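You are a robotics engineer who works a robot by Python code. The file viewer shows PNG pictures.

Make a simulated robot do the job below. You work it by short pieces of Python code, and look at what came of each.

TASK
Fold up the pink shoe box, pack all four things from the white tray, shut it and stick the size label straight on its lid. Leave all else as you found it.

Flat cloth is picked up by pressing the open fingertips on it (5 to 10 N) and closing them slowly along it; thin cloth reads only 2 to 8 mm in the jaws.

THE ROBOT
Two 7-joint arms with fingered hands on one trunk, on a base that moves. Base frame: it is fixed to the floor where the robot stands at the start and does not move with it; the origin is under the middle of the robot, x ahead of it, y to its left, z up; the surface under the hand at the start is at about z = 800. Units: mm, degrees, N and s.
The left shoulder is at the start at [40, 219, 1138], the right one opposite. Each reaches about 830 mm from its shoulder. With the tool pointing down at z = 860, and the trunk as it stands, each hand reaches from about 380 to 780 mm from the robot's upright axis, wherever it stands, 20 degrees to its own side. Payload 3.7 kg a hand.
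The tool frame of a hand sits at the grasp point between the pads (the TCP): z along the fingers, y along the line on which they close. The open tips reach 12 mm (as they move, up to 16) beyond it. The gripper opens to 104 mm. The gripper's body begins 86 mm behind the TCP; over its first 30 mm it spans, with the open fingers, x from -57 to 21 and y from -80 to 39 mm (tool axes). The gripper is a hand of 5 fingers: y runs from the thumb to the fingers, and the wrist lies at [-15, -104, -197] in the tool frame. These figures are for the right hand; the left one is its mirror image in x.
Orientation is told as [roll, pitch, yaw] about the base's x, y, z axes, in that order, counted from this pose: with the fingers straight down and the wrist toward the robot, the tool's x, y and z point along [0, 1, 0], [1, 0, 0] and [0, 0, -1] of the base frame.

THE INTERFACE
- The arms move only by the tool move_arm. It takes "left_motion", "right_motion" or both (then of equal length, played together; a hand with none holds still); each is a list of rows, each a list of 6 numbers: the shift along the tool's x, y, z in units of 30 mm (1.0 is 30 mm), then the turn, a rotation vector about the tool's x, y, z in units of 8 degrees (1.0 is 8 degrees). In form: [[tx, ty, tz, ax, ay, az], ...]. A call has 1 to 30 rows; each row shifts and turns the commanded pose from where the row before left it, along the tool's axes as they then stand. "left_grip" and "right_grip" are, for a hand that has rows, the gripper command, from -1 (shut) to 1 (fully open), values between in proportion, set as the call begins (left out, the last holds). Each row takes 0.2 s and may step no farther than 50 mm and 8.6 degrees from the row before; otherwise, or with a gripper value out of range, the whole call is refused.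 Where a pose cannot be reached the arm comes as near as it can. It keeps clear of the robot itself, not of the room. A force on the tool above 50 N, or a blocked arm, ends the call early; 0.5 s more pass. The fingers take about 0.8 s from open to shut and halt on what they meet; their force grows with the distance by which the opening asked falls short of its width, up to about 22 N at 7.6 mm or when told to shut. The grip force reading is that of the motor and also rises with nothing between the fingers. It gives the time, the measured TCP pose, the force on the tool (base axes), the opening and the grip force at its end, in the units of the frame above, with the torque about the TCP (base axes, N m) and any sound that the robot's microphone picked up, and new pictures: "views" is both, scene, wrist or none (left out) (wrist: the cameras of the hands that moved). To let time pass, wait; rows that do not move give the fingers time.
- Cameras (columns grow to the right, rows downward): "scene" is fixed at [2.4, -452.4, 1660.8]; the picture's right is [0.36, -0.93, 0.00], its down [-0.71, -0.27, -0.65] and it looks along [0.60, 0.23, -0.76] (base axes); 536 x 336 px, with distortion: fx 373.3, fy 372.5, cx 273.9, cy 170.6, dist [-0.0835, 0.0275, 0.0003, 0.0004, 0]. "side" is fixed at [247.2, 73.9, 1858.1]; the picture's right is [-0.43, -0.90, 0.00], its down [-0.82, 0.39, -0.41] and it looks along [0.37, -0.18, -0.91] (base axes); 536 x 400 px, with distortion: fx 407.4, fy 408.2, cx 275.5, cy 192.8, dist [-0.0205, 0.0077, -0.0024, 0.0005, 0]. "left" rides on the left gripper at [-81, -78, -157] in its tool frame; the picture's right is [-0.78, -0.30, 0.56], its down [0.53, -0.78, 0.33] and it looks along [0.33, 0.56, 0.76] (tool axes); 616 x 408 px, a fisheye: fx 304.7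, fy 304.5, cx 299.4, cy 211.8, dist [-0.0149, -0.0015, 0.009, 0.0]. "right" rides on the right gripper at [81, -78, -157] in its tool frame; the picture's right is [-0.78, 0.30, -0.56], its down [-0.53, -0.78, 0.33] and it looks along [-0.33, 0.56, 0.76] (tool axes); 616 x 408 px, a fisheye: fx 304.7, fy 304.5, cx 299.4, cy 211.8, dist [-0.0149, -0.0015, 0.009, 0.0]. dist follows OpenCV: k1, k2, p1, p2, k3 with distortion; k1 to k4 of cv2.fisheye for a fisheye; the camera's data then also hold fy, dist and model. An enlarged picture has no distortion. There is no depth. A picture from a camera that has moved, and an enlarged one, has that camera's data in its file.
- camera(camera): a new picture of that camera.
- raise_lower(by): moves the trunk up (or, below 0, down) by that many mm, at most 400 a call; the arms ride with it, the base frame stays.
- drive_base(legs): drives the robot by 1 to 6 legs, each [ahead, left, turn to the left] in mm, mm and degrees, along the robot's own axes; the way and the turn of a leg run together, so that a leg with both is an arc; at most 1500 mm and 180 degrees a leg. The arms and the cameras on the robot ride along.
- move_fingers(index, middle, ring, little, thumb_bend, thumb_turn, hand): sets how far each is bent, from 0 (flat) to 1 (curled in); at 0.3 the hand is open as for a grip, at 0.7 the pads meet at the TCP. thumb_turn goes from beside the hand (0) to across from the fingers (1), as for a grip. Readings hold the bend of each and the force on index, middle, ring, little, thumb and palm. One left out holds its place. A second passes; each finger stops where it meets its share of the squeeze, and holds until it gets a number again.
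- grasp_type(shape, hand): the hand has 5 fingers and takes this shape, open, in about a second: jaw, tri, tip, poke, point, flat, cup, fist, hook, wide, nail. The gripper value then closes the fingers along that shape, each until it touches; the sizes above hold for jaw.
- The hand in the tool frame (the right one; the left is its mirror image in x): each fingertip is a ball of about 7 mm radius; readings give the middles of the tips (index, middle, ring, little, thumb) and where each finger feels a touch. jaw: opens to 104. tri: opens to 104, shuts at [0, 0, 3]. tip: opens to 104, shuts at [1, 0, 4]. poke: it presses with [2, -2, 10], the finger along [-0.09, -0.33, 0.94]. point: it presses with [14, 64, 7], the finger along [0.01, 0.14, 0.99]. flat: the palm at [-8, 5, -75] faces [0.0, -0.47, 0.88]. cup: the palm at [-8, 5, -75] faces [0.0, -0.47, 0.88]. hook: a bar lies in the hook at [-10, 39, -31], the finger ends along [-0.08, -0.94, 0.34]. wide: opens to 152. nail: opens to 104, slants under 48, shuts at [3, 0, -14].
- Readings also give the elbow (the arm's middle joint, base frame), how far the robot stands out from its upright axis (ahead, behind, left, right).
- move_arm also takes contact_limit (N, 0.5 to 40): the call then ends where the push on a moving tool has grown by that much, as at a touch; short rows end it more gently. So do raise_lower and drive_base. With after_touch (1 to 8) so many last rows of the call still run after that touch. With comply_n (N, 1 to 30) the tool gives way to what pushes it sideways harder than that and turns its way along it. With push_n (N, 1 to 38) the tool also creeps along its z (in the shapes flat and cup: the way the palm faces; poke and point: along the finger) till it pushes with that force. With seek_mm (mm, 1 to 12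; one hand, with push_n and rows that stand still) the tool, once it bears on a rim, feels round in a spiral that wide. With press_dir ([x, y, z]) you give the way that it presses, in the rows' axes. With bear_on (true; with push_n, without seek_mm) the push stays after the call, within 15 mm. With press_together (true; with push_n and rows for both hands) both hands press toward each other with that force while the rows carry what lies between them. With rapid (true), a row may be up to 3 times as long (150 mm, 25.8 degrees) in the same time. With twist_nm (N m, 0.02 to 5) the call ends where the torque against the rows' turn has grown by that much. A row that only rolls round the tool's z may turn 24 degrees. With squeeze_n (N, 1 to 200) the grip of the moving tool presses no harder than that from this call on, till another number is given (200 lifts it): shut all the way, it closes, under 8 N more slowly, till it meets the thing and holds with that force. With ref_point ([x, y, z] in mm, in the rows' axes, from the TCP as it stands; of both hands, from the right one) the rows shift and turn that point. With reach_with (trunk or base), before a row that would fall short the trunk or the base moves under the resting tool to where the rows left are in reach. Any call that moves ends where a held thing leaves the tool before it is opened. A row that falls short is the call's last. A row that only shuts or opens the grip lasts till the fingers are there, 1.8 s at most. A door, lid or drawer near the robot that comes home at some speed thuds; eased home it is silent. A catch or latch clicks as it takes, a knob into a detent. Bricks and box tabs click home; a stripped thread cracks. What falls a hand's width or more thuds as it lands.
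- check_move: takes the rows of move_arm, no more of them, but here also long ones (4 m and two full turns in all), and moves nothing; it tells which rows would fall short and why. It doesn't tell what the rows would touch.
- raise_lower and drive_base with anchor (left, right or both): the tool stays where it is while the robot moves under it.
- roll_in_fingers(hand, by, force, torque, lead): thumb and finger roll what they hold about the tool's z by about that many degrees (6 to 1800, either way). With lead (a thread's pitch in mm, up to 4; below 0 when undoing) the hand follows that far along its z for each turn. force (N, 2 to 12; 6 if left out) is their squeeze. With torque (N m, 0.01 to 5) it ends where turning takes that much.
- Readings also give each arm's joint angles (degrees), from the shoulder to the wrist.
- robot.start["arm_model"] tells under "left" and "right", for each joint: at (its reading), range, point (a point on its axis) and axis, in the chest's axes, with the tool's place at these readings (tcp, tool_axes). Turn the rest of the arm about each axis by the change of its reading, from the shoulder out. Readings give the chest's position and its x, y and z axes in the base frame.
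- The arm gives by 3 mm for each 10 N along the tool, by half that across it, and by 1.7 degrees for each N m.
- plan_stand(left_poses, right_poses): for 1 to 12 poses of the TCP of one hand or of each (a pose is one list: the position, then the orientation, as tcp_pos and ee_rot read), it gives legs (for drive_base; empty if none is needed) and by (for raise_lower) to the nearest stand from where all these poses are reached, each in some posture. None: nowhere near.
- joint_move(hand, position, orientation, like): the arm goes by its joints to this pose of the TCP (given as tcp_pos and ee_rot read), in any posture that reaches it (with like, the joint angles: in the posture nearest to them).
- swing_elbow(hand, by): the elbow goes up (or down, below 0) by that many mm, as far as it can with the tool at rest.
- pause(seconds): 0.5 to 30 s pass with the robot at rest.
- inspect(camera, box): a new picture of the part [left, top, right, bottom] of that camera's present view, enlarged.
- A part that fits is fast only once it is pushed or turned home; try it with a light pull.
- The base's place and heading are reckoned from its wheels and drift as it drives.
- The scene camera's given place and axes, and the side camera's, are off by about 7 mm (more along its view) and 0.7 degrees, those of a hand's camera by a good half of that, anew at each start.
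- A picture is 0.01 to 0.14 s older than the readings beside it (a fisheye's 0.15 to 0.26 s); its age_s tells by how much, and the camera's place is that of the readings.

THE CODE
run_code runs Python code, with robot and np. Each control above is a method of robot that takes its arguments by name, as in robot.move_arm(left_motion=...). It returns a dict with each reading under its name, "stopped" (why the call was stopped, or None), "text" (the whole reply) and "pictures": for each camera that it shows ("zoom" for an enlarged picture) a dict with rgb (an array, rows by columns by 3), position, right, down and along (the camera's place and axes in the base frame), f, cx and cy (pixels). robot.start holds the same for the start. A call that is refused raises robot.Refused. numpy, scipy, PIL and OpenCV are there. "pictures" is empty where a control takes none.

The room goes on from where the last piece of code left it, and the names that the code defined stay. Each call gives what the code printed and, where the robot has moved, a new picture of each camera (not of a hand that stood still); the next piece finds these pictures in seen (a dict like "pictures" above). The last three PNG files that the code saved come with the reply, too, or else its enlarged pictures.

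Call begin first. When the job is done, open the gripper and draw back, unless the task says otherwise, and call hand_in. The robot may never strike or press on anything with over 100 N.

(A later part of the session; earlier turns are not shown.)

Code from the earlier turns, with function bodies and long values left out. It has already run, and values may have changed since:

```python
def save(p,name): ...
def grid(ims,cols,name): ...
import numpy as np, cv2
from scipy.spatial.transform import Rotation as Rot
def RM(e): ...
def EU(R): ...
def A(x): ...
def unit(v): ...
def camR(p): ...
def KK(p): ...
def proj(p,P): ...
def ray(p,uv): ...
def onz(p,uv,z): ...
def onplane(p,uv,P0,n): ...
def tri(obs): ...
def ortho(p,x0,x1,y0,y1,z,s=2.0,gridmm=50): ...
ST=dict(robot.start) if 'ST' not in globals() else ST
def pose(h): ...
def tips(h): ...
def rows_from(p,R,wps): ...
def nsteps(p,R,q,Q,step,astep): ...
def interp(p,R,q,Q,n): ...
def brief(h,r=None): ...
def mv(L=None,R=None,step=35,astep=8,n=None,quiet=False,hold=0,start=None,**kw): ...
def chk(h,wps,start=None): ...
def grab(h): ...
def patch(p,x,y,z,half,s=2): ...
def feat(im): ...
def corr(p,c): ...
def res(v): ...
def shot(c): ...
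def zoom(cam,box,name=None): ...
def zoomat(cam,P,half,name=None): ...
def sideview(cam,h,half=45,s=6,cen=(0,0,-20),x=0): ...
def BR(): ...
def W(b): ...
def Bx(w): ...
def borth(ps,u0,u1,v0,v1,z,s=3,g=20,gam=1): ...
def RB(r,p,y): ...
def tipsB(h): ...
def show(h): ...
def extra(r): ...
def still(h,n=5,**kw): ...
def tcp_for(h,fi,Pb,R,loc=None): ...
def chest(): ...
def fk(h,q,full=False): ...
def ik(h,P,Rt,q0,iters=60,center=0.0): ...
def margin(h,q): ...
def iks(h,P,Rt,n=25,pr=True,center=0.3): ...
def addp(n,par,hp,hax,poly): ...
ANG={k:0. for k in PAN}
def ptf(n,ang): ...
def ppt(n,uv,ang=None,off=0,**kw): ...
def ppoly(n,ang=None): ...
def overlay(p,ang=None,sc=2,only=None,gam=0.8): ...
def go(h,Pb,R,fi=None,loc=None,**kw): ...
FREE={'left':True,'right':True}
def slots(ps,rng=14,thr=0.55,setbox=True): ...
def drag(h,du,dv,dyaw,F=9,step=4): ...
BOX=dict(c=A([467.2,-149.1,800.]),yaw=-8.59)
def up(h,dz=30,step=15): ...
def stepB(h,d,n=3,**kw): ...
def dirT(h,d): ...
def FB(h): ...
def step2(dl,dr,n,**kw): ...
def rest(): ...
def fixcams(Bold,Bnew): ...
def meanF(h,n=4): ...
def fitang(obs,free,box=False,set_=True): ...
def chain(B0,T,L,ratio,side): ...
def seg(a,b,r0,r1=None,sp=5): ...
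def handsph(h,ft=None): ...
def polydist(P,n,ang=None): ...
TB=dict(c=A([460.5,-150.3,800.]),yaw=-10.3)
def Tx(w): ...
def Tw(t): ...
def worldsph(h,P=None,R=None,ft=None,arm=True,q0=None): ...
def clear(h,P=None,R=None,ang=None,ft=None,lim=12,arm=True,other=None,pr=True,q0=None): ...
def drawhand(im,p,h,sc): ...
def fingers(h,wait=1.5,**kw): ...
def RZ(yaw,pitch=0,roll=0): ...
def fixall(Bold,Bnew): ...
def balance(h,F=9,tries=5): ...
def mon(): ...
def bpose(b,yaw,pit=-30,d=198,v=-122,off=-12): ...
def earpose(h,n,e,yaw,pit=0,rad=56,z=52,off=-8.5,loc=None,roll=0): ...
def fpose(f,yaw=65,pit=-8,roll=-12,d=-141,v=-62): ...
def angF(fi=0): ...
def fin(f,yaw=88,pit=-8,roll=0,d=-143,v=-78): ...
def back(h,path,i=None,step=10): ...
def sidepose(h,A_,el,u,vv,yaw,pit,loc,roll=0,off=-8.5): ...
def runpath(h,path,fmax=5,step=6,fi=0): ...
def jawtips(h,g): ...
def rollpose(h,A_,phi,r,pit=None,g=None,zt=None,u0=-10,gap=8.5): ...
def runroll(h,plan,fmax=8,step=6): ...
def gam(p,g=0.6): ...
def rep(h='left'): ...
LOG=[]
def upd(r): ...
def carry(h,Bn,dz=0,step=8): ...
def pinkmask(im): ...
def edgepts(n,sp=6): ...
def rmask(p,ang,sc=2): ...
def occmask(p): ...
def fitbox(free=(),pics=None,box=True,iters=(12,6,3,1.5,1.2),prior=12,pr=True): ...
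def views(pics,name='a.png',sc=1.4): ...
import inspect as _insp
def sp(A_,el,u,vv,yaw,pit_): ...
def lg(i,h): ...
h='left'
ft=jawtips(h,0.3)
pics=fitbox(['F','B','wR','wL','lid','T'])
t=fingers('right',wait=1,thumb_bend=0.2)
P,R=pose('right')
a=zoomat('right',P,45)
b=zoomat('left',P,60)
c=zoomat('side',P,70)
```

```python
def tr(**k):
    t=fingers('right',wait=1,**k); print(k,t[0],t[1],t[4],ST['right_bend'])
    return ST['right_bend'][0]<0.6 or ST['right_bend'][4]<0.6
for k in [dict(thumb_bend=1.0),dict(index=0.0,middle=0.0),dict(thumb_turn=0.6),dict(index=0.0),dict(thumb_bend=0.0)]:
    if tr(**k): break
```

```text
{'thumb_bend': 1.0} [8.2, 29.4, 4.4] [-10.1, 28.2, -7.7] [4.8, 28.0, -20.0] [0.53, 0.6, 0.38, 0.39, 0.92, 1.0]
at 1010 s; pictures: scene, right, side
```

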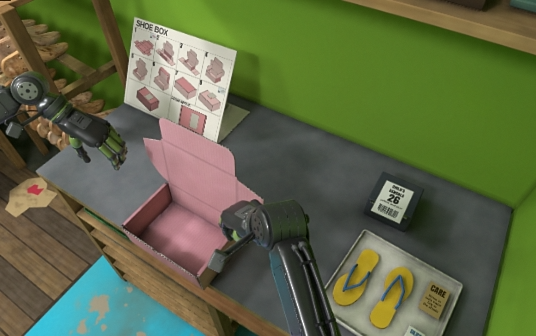

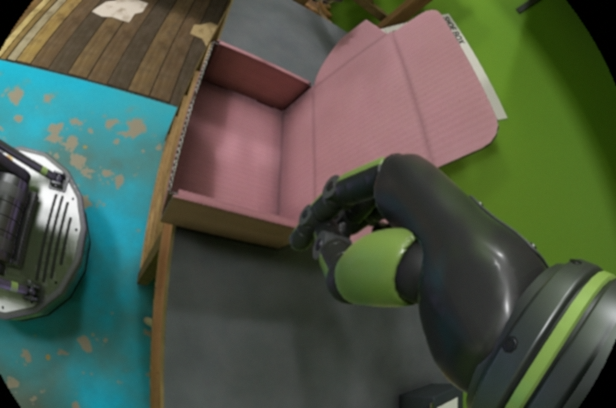

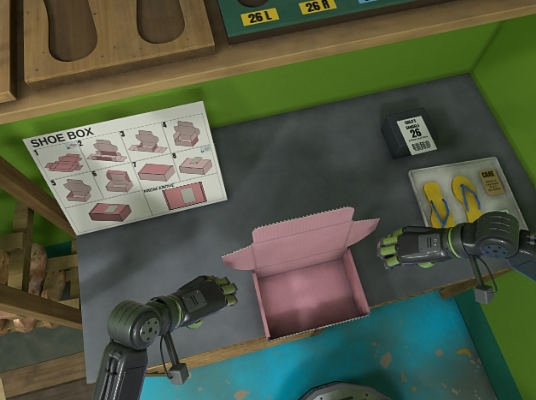

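```python
upd(robot.pause(seconds=2)); print(ST['right_bend'])
tr(index=0.1,middle=0.1); upd(robot.pause(seconds=1.5)); print(ST['right_bend'])
if ST['right_bend'][0]<0.35 and ST['right_bend'][1]<0.35:
    tr(thumb_bend=0.3); upd(robot.pause(seconds=1.5)); print(ST['right_bend'])
    upd(robot.grasp_type(shape='jaw',hand='right')); upd(robot.pause(seconds=1.5)); print(ST['right_fingertips'])
```

```text
[0.22, 0.25, 0.38, 0.38, 1.0, 0.86]
{'index': 0.1, 'middle': 0.1} [10.0, 86.6, -12.5] [-10.8, 92.3, -8.0] [2.8, 25.6, -15.1] [0.1, 0.1, 0.38, 0.37, 1.0, 0.87]
[0.1, 0.1, 0.38, 0.37, 1.0, 0.87]
{'thumb_bend': 0.3} [10.0, 86.6, -12.5] [-10.8, 92.3, -8.0] [-5.2, -58.5, 0.8] [0.1, 0.1, 0.38, 0.41, 0.27, 1.0]
[0.1, 0.1, 0.38, 0.4, 0.22, 1.0]
[[5.7, 59.4, 2.5], [-9.6, 59.3, 3.5], [-27.0, 59.5, -0.4], [-43.5, 57.2, -18.6], [0.1, -59.6, 1.3]]
at 1022 s; pictures: scene, right, side
```

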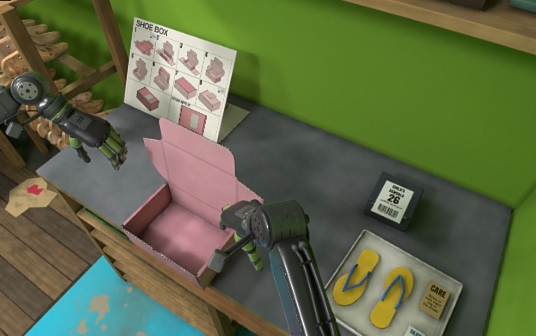

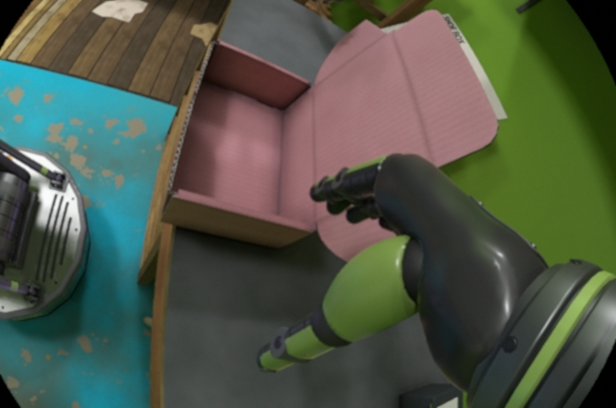

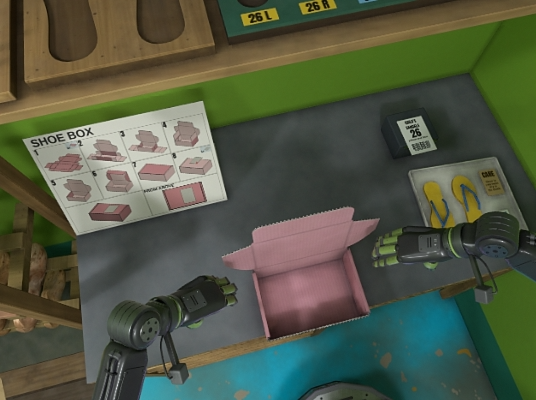

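```python
print(TB,BOX); print('robot in T',Tx(A([-128.6,-37.1,800])))
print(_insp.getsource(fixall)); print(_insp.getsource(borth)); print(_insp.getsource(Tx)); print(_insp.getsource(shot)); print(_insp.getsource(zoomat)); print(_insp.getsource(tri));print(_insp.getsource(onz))
a=zoomat('side',Tw([30,-450,5]),190); b=zoomat('scene',Tw([30,-450,5]),190)
grid([a['rgb'],b['rgb']],2,'a.png')
```

```text
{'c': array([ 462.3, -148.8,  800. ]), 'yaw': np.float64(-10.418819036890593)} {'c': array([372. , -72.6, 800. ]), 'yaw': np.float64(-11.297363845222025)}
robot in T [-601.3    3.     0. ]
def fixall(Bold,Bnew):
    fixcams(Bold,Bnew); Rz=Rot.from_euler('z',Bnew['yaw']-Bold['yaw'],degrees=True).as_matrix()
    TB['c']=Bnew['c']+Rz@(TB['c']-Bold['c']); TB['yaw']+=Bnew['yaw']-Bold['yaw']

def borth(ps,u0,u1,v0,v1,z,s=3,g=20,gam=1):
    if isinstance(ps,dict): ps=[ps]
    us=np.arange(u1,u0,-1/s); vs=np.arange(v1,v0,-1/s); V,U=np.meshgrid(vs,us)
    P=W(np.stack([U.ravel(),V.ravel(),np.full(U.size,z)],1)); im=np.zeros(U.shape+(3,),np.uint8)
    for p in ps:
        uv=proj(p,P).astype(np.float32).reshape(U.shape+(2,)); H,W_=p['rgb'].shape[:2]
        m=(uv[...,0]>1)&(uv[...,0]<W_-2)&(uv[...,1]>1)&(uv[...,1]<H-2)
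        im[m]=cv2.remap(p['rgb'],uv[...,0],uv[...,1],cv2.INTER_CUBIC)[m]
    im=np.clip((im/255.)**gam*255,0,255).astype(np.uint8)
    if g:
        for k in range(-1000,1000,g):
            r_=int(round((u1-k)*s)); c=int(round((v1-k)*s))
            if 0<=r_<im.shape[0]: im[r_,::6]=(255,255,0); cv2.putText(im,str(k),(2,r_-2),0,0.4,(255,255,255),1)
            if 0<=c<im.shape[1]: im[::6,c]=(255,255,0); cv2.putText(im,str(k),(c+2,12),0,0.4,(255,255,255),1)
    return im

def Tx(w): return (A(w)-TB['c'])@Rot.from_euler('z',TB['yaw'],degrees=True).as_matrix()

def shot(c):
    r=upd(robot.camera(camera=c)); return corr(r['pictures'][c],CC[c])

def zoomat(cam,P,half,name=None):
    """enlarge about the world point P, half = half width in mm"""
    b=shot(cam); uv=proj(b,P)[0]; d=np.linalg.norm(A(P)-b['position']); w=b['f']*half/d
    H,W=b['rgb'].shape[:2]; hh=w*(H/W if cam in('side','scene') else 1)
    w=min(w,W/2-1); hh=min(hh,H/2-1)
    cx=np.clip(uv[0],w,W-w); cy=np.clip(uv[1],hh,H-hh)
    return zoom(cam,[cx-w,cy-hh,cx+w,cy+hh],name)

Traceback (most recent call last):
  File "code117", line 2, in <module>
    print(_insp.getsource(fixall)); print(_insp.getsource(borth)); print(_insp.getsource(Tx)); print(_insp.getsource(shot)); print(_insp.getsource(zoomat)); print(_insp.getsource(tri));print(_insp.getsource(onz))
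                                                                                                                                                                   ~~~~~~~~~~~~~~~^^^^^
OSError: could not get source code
at 1022 s; pictures: none, as the robot has not moved
```

```python
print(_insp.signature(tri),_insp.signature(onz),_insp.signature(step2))
g=-0.2; ftL=jawtips('left',g); ftR=jawtips('right',g)
RL=RZ(-25,-25); RR=RZ(25,-25)
def two(u,z,v=88): return (tcp_for('left',1,[u,v,z],RL,ftL[1]),RL),(tcp_for('right',1,[u,-v,z],RR,ftR[1]),RR)
for u,z in[(-108,130),(-108,35),(-88,35)]:
    l,r_=two(u,z); o,_=worldsph('right',*r_,ft=ftR)
    clear('left',*l,ft=ftL,other=o,lim=15); clear('right',*r_,ft=ftR,lim=15)
```

```text
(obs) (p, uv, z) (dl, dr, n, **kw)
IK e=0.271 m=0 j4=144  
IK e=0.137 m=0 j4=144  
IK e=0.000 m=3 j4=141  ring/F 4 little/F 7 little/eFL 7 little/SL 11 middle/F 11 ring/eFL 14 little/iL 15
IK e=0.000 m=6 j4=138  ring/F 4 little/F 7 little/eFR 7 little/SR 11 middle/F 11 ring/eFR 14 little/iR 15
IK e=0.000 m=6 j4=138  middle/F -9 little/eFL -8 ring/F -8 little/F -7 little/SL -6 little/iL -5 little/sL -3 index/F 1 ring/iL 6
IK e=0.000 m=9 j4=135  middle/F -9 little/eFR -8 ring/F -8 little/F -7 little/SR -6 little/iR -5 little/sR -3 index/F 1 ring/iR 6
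at 1022 s; pictures: none, as the robot has not moved
```

```python
g=0.0; ftL=jawtips('left',g); ftR=jawtips('right',g)
for pit_ in(-15,-25):
  RR=RZ(0,pit_)
  for u,z in[(50,130),(50,35),(68,35)]:
    print(pit_,u,z,end=' '); clear('right',tcp_for('right',1,[u,0,z],RR,ftR[1]),RR,ft=ftR,lim=15)
RL=RZ(-90,-20)
for v,z in[(-80,130),(-80,35),(-107,35)]:
    print(v,z,end=' '); clear('left',tcp_for('left',1,[15,v,z],RL,ftL[1]),RL,ft=ftL,lim=15)
```

```text
-15 50 130 IK e=0.000 m=18 j4=100  
-15 50 35 IK e=0.000 m=25 j4=95  thumb/floor 9 thumb/table 11 middle/B 12 middle/lid 12 ring/B 13 ring/lid 14
-15 68 35 IK e=0.000 m=28 j4=91  middle/B -6 middle/lid -5 ring/B -5 ring/lid -3 index/B -2 index/lid -0 little/B 5 little/lid 8 thumb/floor 9
-25 50 130 IK e=0.000 m=17 j4=104  
-25 50 35 IK e=0.000 m=25 j4=96  thumb/floor -2 thumb/table 0 flange/F 9 palm/F 13
-25 68 35 IK e=0.000 m=25 j4=93  middle/B -2 thumb/floor -2 ring/B -1 thumb/table 0 index/B 1 middle/lid 2 ring/lid 4 index/lid 7 little/B 10
-80 130 IK e=0.000 m=45 j4=82  
-80 35 IK e=0.000 m=45 j4=75  thumb/floor 3 thumb/table 6
-107 35 IK e=0.000 m=42 j4=74  middle/iR -6 ring/iR -6 middle/sR -5 middle/eBR -5 ring/eBR -4 ring/sR -3 index/iR -3 index/eFR -1 middle/SR 0
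at 1022 s; pictures: none, as the robot has not moved
```

```python
h='right'; FREE['right']=True; RR=RZ(0,-22)
go(h,[30,-40,170],RR,loc=ftR[1],right_grip=0.0,step=25); go(h,[45,0,130],RR,loc=ftR[1],step=25)
go(h,[45,0,48],RR,loc=ftR[1],step=15); print(tipsB(h),FB(h))
for u in (65,85,110,133):
    r=go(h,[u,0,48],RR,loc=ftR[1],step=5); print(u,FB(h),ST['right_finger forces'])
    if np.linalg.norm(FB(h))>5: break
go(h,[115,0,48],RR,loc=ftR[1],step=8); go(h,[105,0,170],RR,loc=ftR[1],step=20)
go('right',[20,-260,200],RZ(60,0),step=30); rest()
BOX['c']=W([66,0,0]); pics=fitbox(['lid']); views(pics)
```

```text
[[ 46.5  18.8  47.1]
 [ 47.1   2.3  47.3]
 [ 46.5 -13.3  50.7]
 [ 44.  -29.8  63.2]
 [-15.7  13.6  23.5]] [ 0.2 -0.3 -0.4]
65 [0.6 0.2 0.3] [0.0, 0.0, 0.1, 0.0, 0.1, 0.0]
85 [-0.4 -0.3 -0.1] [0.0, 0.5, 0.0, 0.0, 0.0, 0.0]
110 [ 0.6 -0.1  0.4] [0.0, 0.2, 0.1, 0.0, 0.0, 0.1]
133 [-0.4 -0.3  0.2] [0.0, 0.2, 0.0, 0.0, 0.0, 0.0]
box T [-38.   60.4] yaw rel -4.2 {'lid': -6.4} n 1114 med res 0.70
at 1038 s; pictures: scene, right, side, a.png
```

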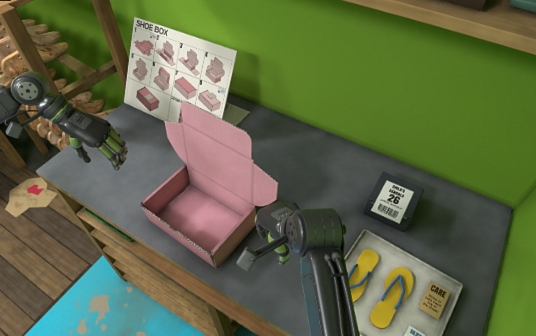

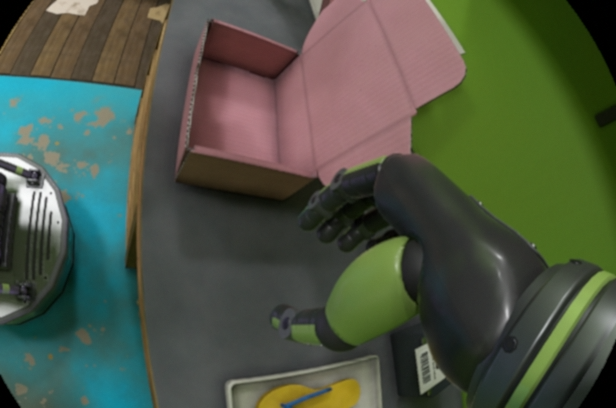

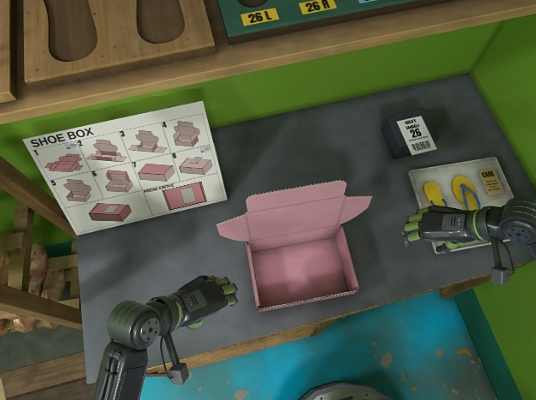

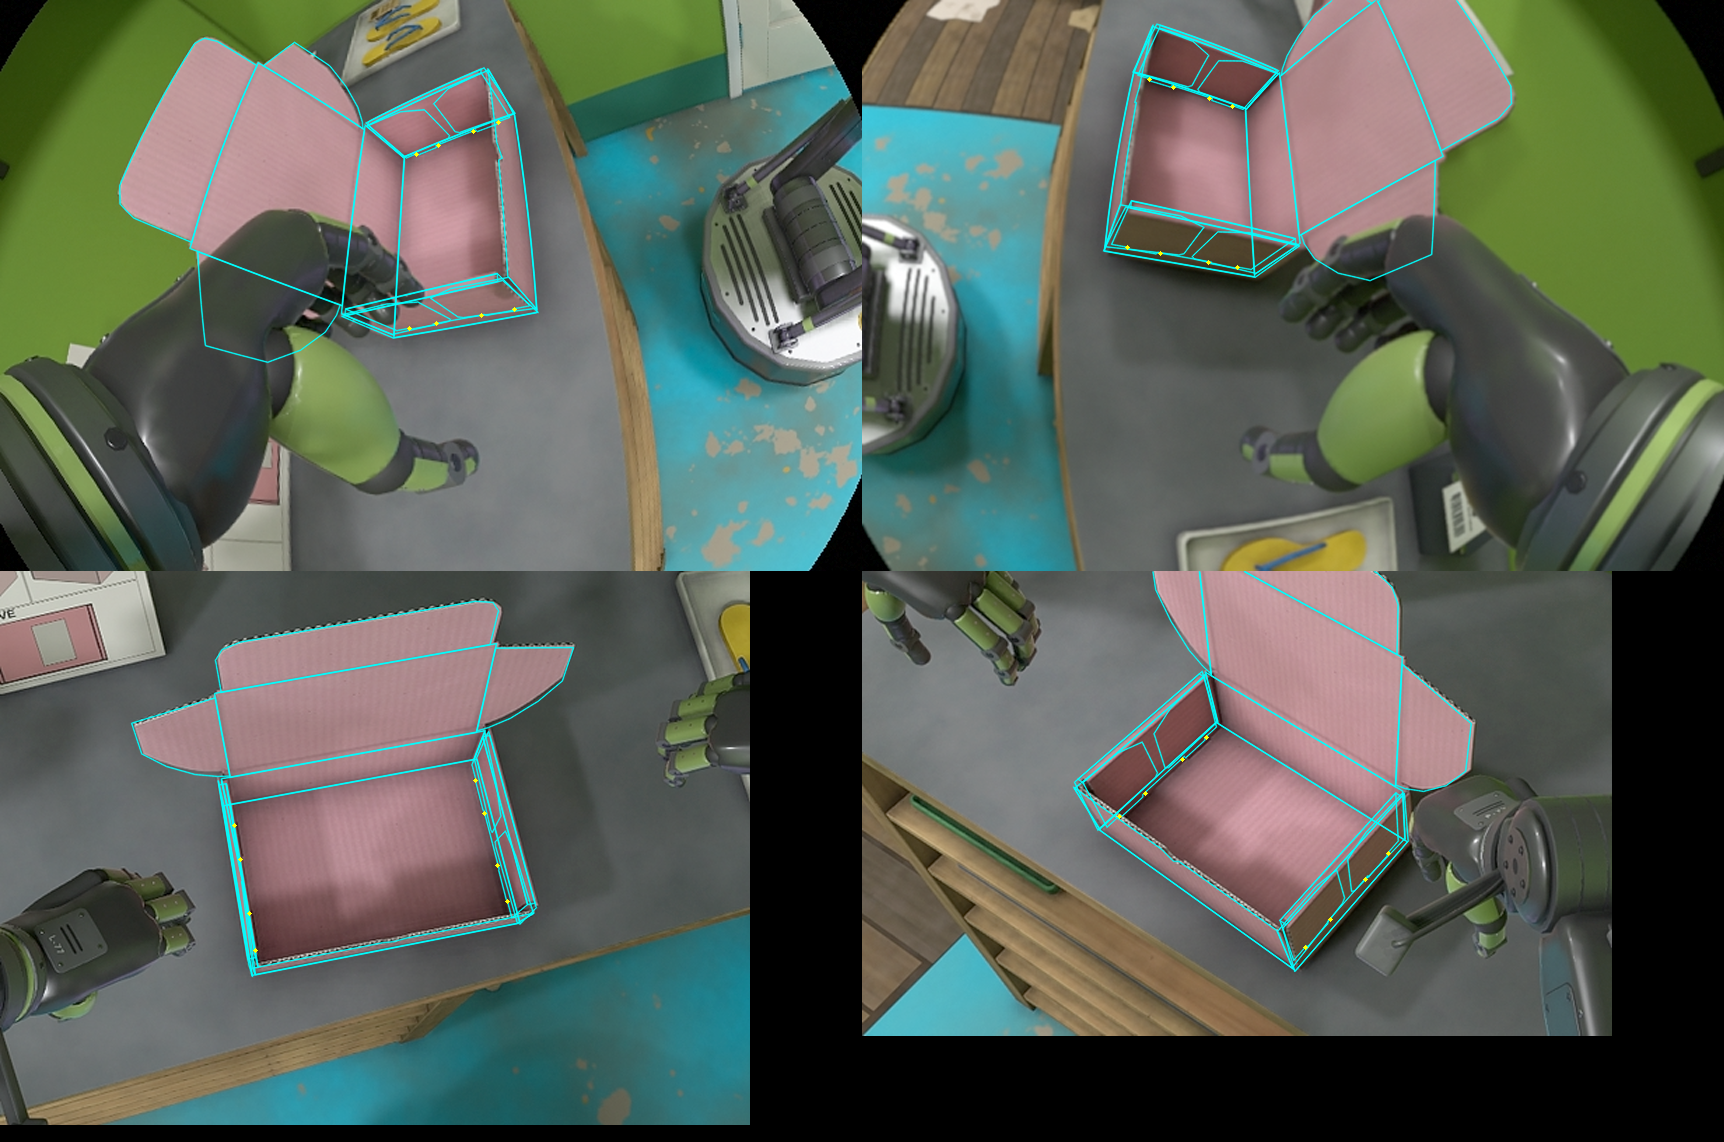

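```python
h='left'; RL=RZ(-90,-20)
go(h,[-5,60,170],RL,loc=ftL[1],left_grip=0.0,step=25); go(h,[-5,-75,130],RL,loc=ftL[1],step=25)
go(h,[-5,-75,48],RL,loc=ftL[1],step=15); print(tipsB(h),FB(h))
go('right',[60,-380,200],RZ(45,0),step=30)
for v in (-100,-130,-160,-188):
    r=go(h,[-5-(v+100)*-0.0,v,48],RL,loc=ftL[1],step=5); print(v,FB(h),ST['left_finger forces'])
    if np.linalg.norm(FB(h))>5: break
go(h,[-5,-165,48],RL,loc=ftL[1],step=8); go(h,[-5,-160,170],RL,loc=ftL[1],step=20)
BOX['c']=W([0,-85,0])
go('left',[-20,230,190],RZ(-65,0),step=30); rest()
pics=fitbox(['lid']); views(pics)
```

```text
[[-23.6 -75.   48.1]
 [ -6.9 -73.9  49.5]
 [  8.9 -73.8  53.9]
 [ 23.9 -71.1  65.4]
 [-18.6 -10.9  26.4]] [-0.4 -0.4  0.3]
-100 [ 0.4 -0.1 -0.5] [0.1, 0.1, 0.0, 0.0, 0.0, 0.0]
-130 [1.2 1.2 0.5] [0.1, 0.4, 0.1, 0.1, 0.1, 0.1]
-160 [0.6 0.5 0.4] [0.1, 0.1, 0.0, 0.0, 0.1, 0.0]
-188 [-0.8 -0.1  0.4] [0.0, 0.1, 0.0, 0.0, 0.0, 0.0]
box T [-53.  -25.9] yaw rel 2.5 {'lid': -5.6} n 958 med res 1.01
at 1059 s; pictures: scene, right, left, side, a.png
```

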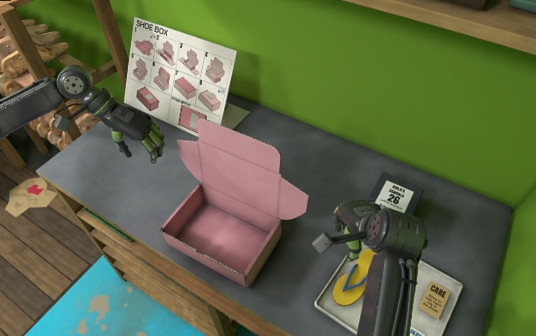

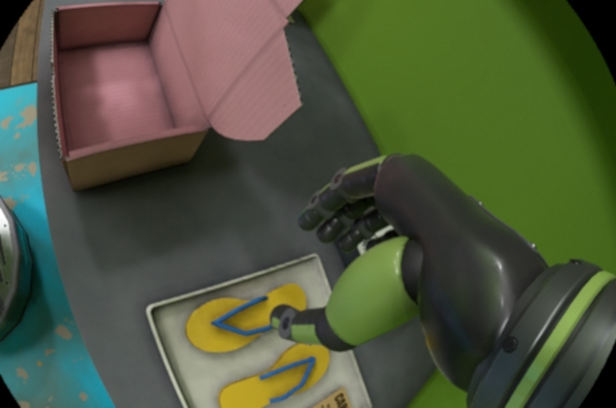

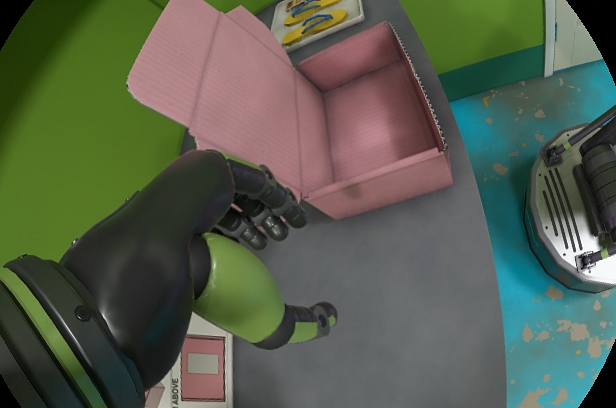

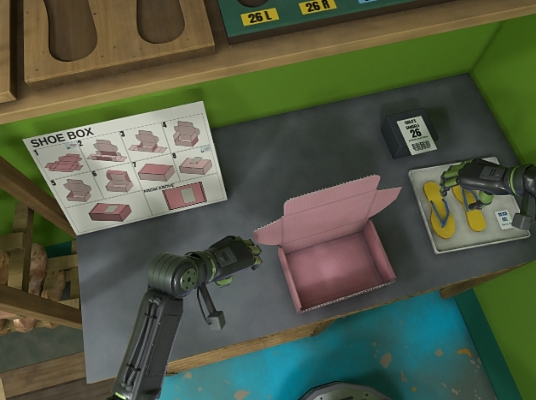

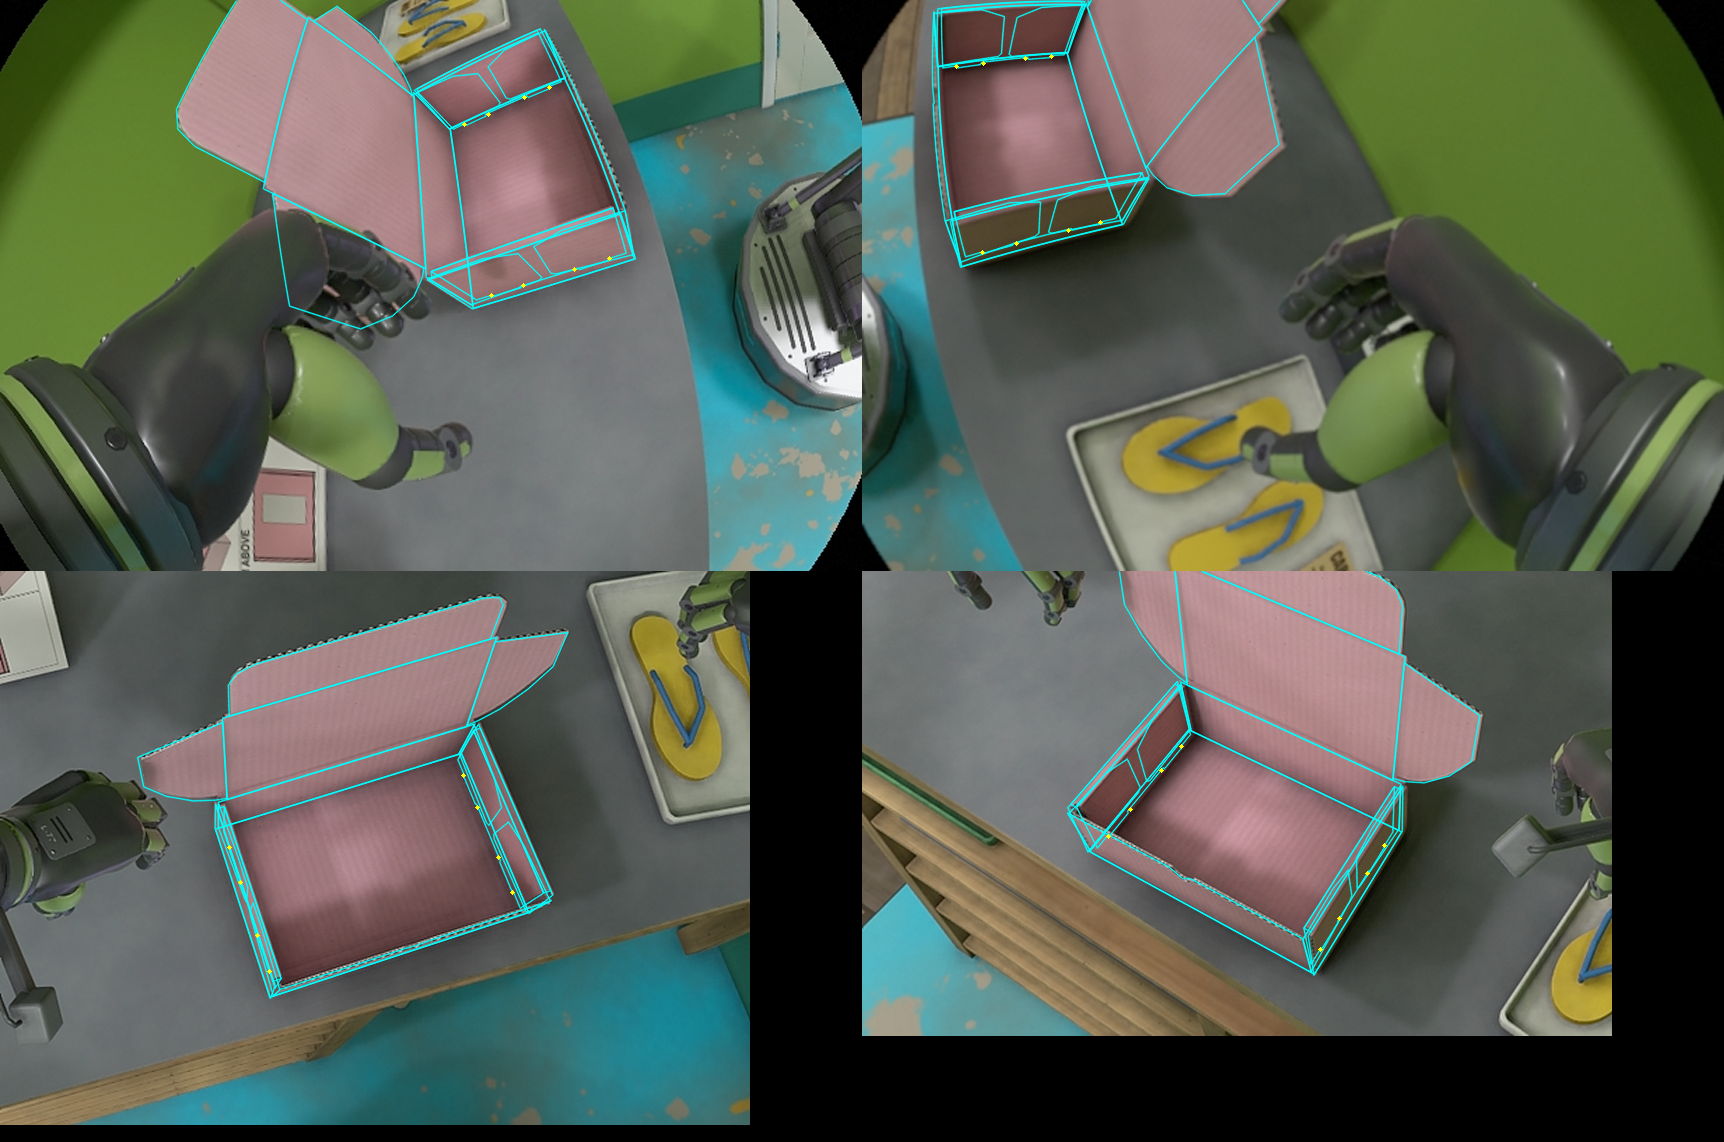

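```python
s=shot('side'); save(cv2.resize(s['rgb'],None,fx=2,fy=2,interpolation=cv2.INTER_CUBIC),'a.png')
l=shot('left'); save(cv2.resize(l['rgb'],None,fx=2,fy=2,interpolation=cv2.INTER_CUBIC),'b.png')
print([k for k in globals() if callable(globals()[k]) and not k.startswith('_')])
for uv in [(470,75),(536,160),(536,260),(290,130),(90,383)]: print(uv,Tx(onz(s,uv,800)))
for uv in [(490,292),(536,385),(470,300)]: print(uv,Tx(onz(s,uv,0)))
for uv in [(440,100),(545,77),(616,62)]: print(uv,Tx(onz(l,uv,0)))
```

```text
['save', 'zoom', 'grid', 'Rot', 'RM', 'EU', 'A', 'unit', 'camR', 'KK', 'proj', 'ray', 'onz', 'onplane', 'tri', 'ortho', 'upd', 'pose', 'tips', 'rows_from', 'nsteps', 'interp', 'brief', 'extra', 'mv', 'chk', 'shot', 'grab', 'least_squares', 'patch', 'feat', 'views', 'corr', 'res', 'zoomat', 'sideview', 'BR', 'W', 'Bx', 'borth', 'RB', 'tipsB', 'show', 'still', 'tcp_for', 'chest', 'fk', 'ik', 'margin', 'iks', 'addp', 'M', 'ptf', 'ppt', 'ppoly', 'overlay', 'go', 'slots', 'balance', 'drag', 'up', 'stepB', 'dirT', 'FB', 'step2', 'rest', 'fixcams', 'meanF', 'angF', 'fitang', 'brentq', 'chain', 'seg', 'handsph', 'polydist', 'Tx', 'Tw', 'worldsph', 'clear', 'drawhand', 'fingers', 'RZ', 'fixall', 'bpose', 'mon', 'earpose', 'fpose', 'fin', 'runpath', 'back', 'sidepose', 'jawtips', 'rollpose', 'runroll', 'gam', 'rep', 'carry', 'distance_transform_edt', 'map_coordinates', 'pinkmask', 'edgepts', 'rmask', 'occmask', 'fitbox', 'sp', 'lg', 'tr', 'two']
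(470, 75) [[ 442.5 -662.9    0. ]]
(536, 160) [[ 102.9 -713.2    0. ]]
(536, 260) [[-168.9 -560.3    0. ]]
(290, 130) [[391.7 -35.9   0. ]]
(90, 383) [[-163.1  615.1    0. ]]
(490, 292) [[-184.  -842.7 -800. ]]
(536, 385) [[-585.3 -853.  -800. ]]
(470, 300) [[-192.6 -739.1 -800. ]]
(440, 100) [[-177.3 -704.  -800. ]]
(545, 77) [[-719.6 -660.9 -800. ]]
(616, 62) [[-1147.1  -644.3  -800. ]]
at 1059 s; pictures: a.png, b.png
```

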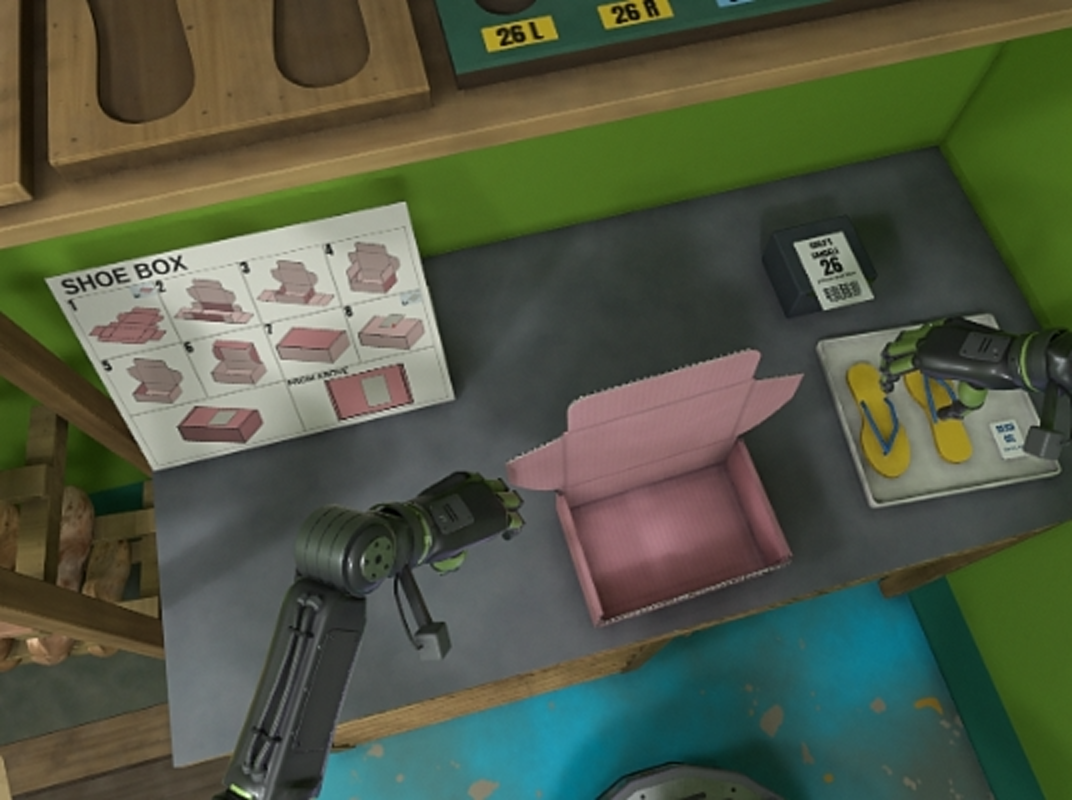

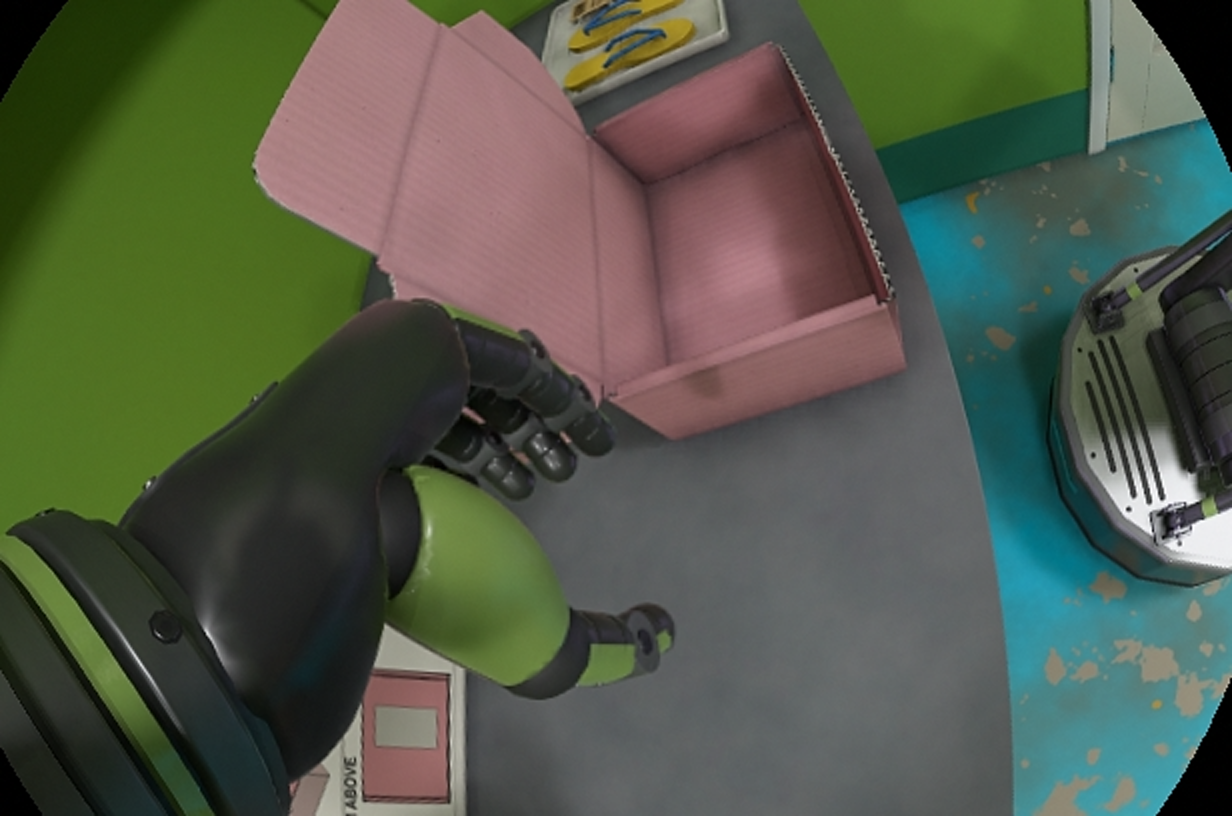

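```python
for uv in [(453,298),(490,385)]: print(uv,Tx(onz(s,uv,0)))
go('left',[-85,320,190],RZ(-55,0),step=30); go('right',[-70,-230,190],RZ(55,0),step=30); rest()
Bold=dict(BOX); pics=fitbox([],pics=[shot('left'),shot('right')]); Bold_h=dict(BOX); BOX.update(Bold)
r=upd(robot.drive_base(legs=[[65,-80,0]])); extra(r); rest()
print(ST['robot x, y, heading'] if 'robot x, y, heading' in ST else [l for l in LOG[-2].split('\n') if 'robot x' in l])
BOX.update(Bold_h); pics=fitbox([],pics=[shot('left'),shot('right')]); Bnew=dict(BOX)
print(Bold_h,Bnew); fixall(Bold_h,Bnew)
pics=fitbox(['lid','F','B']); views(pics)
```

```text
(453, 298) [[-164.2 -668.8 -800. ]]
(490, 385) [[-534.1 -667.2 -800. ]]
box T [-55.9 -24.7] yaw rel 2.6 {} n 476 med res 0.47
[-76.0, -127.2, -9.4]
box T [-54.  -24.6] yaw rel 2.4 {} n 438 med res 0.57
{'c': array([ 402.8, -163. ,  800. ]), 'yaw': np.float64(-7.821977628642813)} {'c': array([ 404.7, -163.2,  800. ]), 'yaw': np.float64(-7.989452278898105)}
box T [-54.  -26.1] yaw rel 2.5 {'lid': -3.1, 'F': 88.9, 'B': 86.3} n 1048 med res 1.12
at 1065 s; pictures: scene, right, left, side, a.png
```

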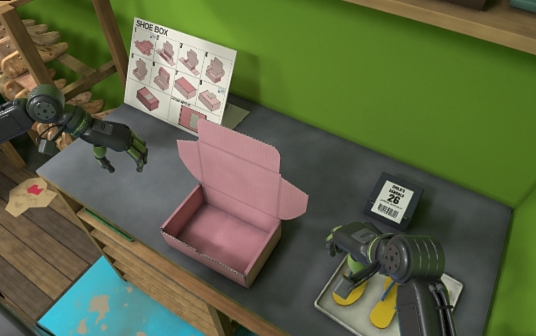

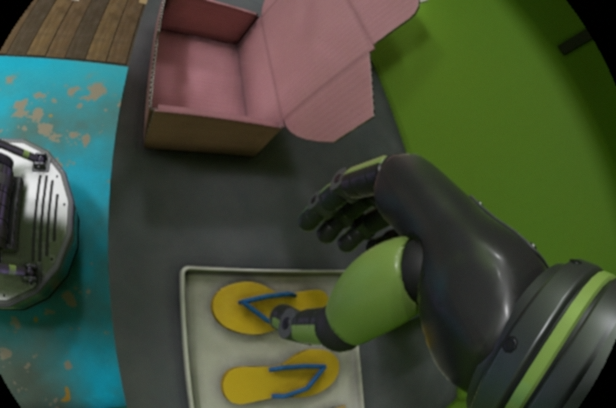

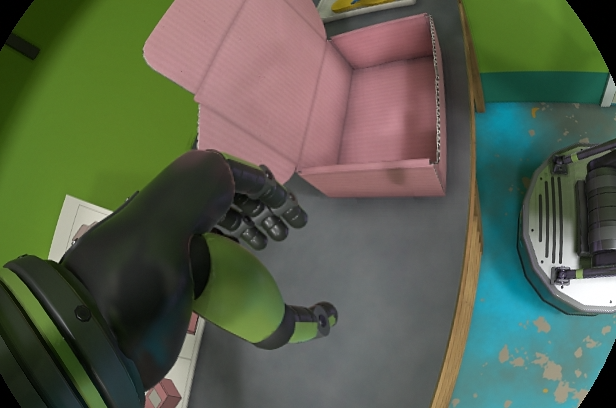

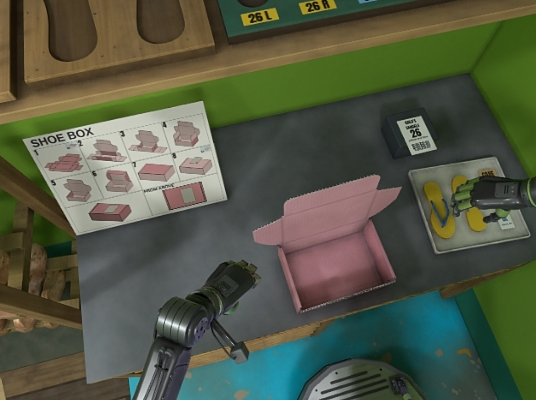

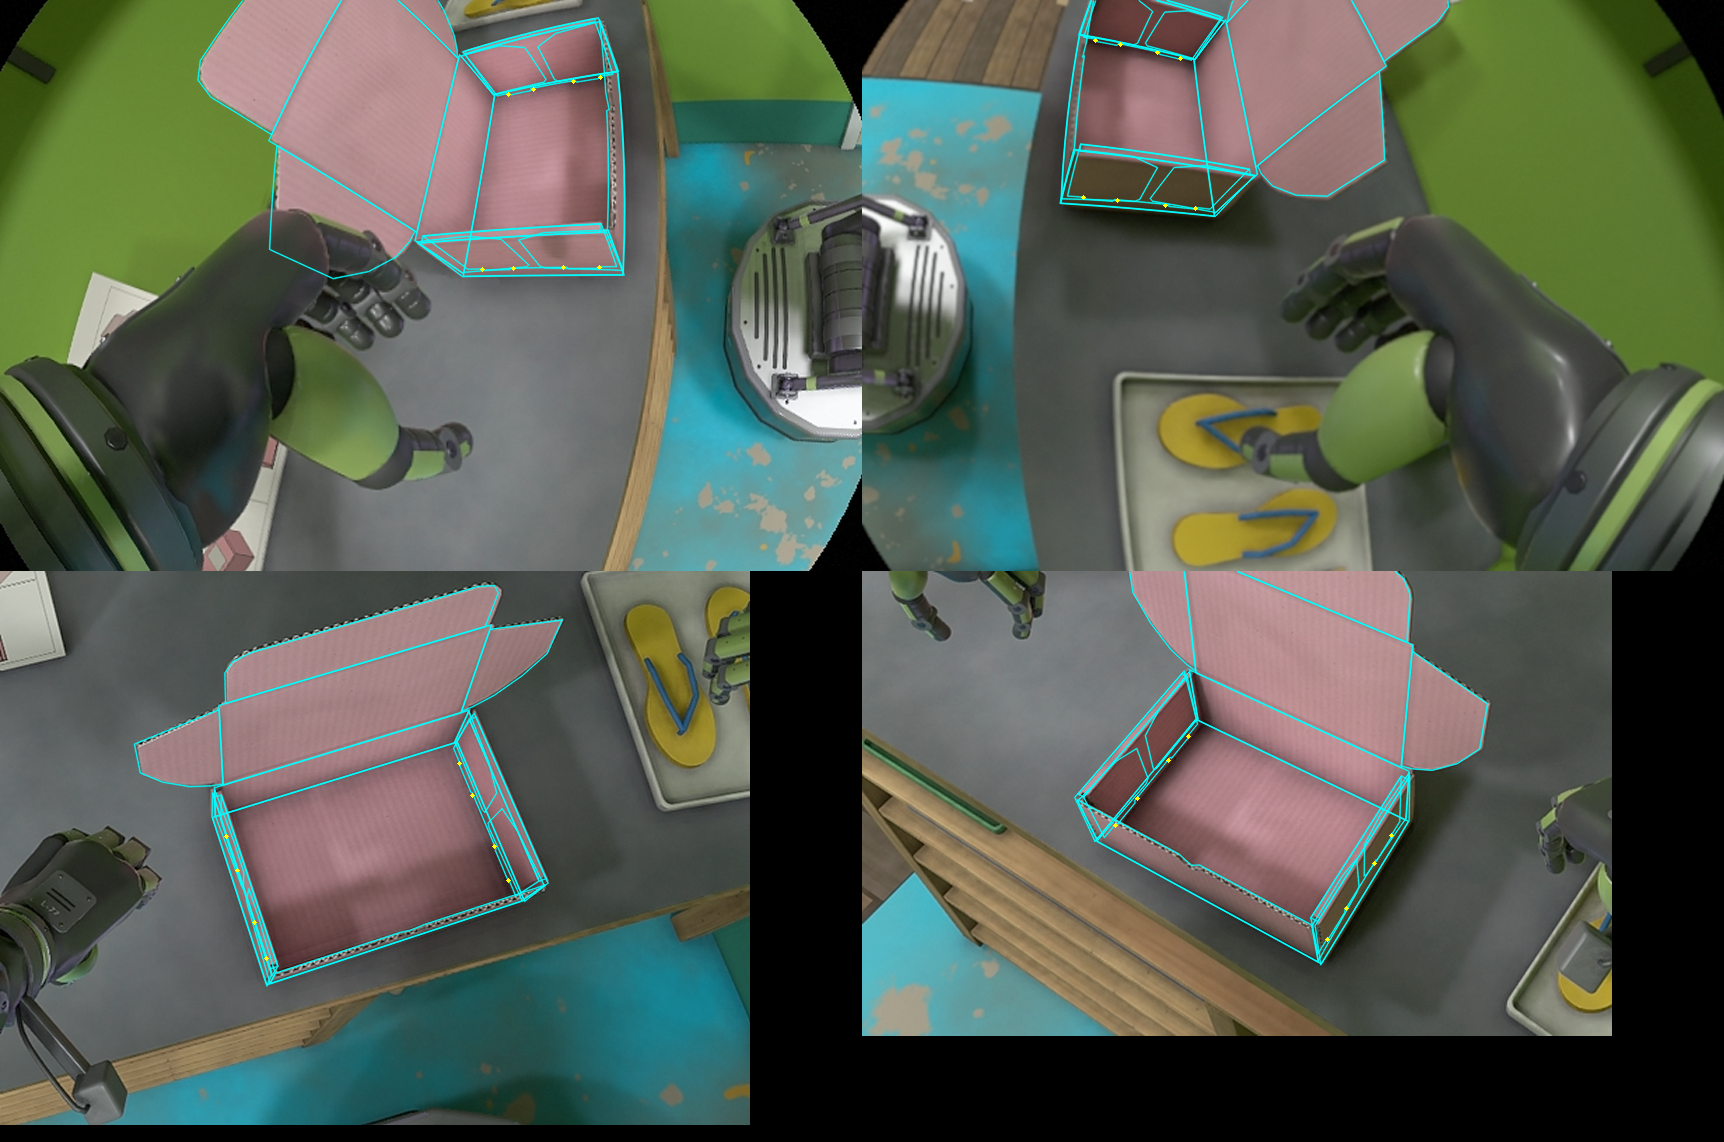

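```python
ANG['F']=87.5; ANG['B']=87.5; ANG['lid']=-5
def RT(yaw,pitch=0,roll=0): return Rot.from_euler('z',TB['yaw']-BOX['yaw'],degrees=True).as_matrix()@RZ(yaw,pitch,roll)
def wallc(h,P=None,R=None,q0=None):
    if P is None: P,R=pose(h)
    S,(q,e)=worldsph(h,P,R,q0=q0); pts=fk(h,q,True)[2]
    d={k:(Tx(s[:,:3])[:,1]-s[:,3]).min()+668 for k,s in S.items()}; d['elbow']=Tx(pts[3])[1]-60+668
    k=min(d,key=d.get); return 'wall %s %.0f elbow %.0f e=%.3f m=%.0f'%(k,d[k],d['elbow'],e,margin(h,q))
def goT(h,Pt,R,loc=(0,0,0),**kw): return go(h,Bx(Tw(Pt)),R,loc=loc,**kw)
def torth(ps,u0,u1,v0,v1,z,s=3,g=20,gam=1):
    B=dict(BOX); BOX.update(TB)
    try: return borth(ps,u0,u1,v0,v1,z,s,g,gam)
    finally: BOX.update(B)
def tipsT(h): return np.round(Tx(W(tipsB(h))),1)
print(Tx(A(ST['right_elbow'])),wallc('right'))
P1,R1=Tw([110,-440,130]),RT(10,0); P2,R2=Tw([10,-500,110]),RT(0,0)
print(wallc('right',P1,R1),wallc('right',P2,R2))
mv(R=(P1,R1),step=25,quiet=True,right_grip=0.3); rest(); print(Tx(A(ST['right_elbow'])))
k1=shot('right'); z1=[zoomat('right',Tw([u,v,10]),90) for u,v in[(-20,-360),(80,-360),(-20,-450),(80,-450),(-30,-540),(80,-540)]]
mv(R=(P2,R2),step=25,quiet=True); rest(); print(Tx(A(ST['right_elbow'])))
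k2=shot('right'); z2=[zoomat('right',Tw([u,v,10]),90) for u,v in[(-20,-360),(80,-360),(-20,-450),(80,-450),(-30,-540),(80,-540)]]
grid([k1['rgb'],k2['rgb']],2,'a.png')
grid([torth([k1]+z1,-120,180,-620,-280,18,s=2.8),torth([k2]+z2,-120,180,-620,-280,18,s=2.8)],2,'b.png')
```

```text
[-342.5 -576.6  318. ] wall elbow 40 elbow 40 e=0.000 m=41
wall elbow 91 elbow 91 e=0.000 m=52 wall elbow 23 elbow 23 e=0.000 m=53
[-281.8 -527.8  306.6]
[-379.1 -591.   308.3]
at 1070 s; pictures: scene, right, side, a.png, b.png
```

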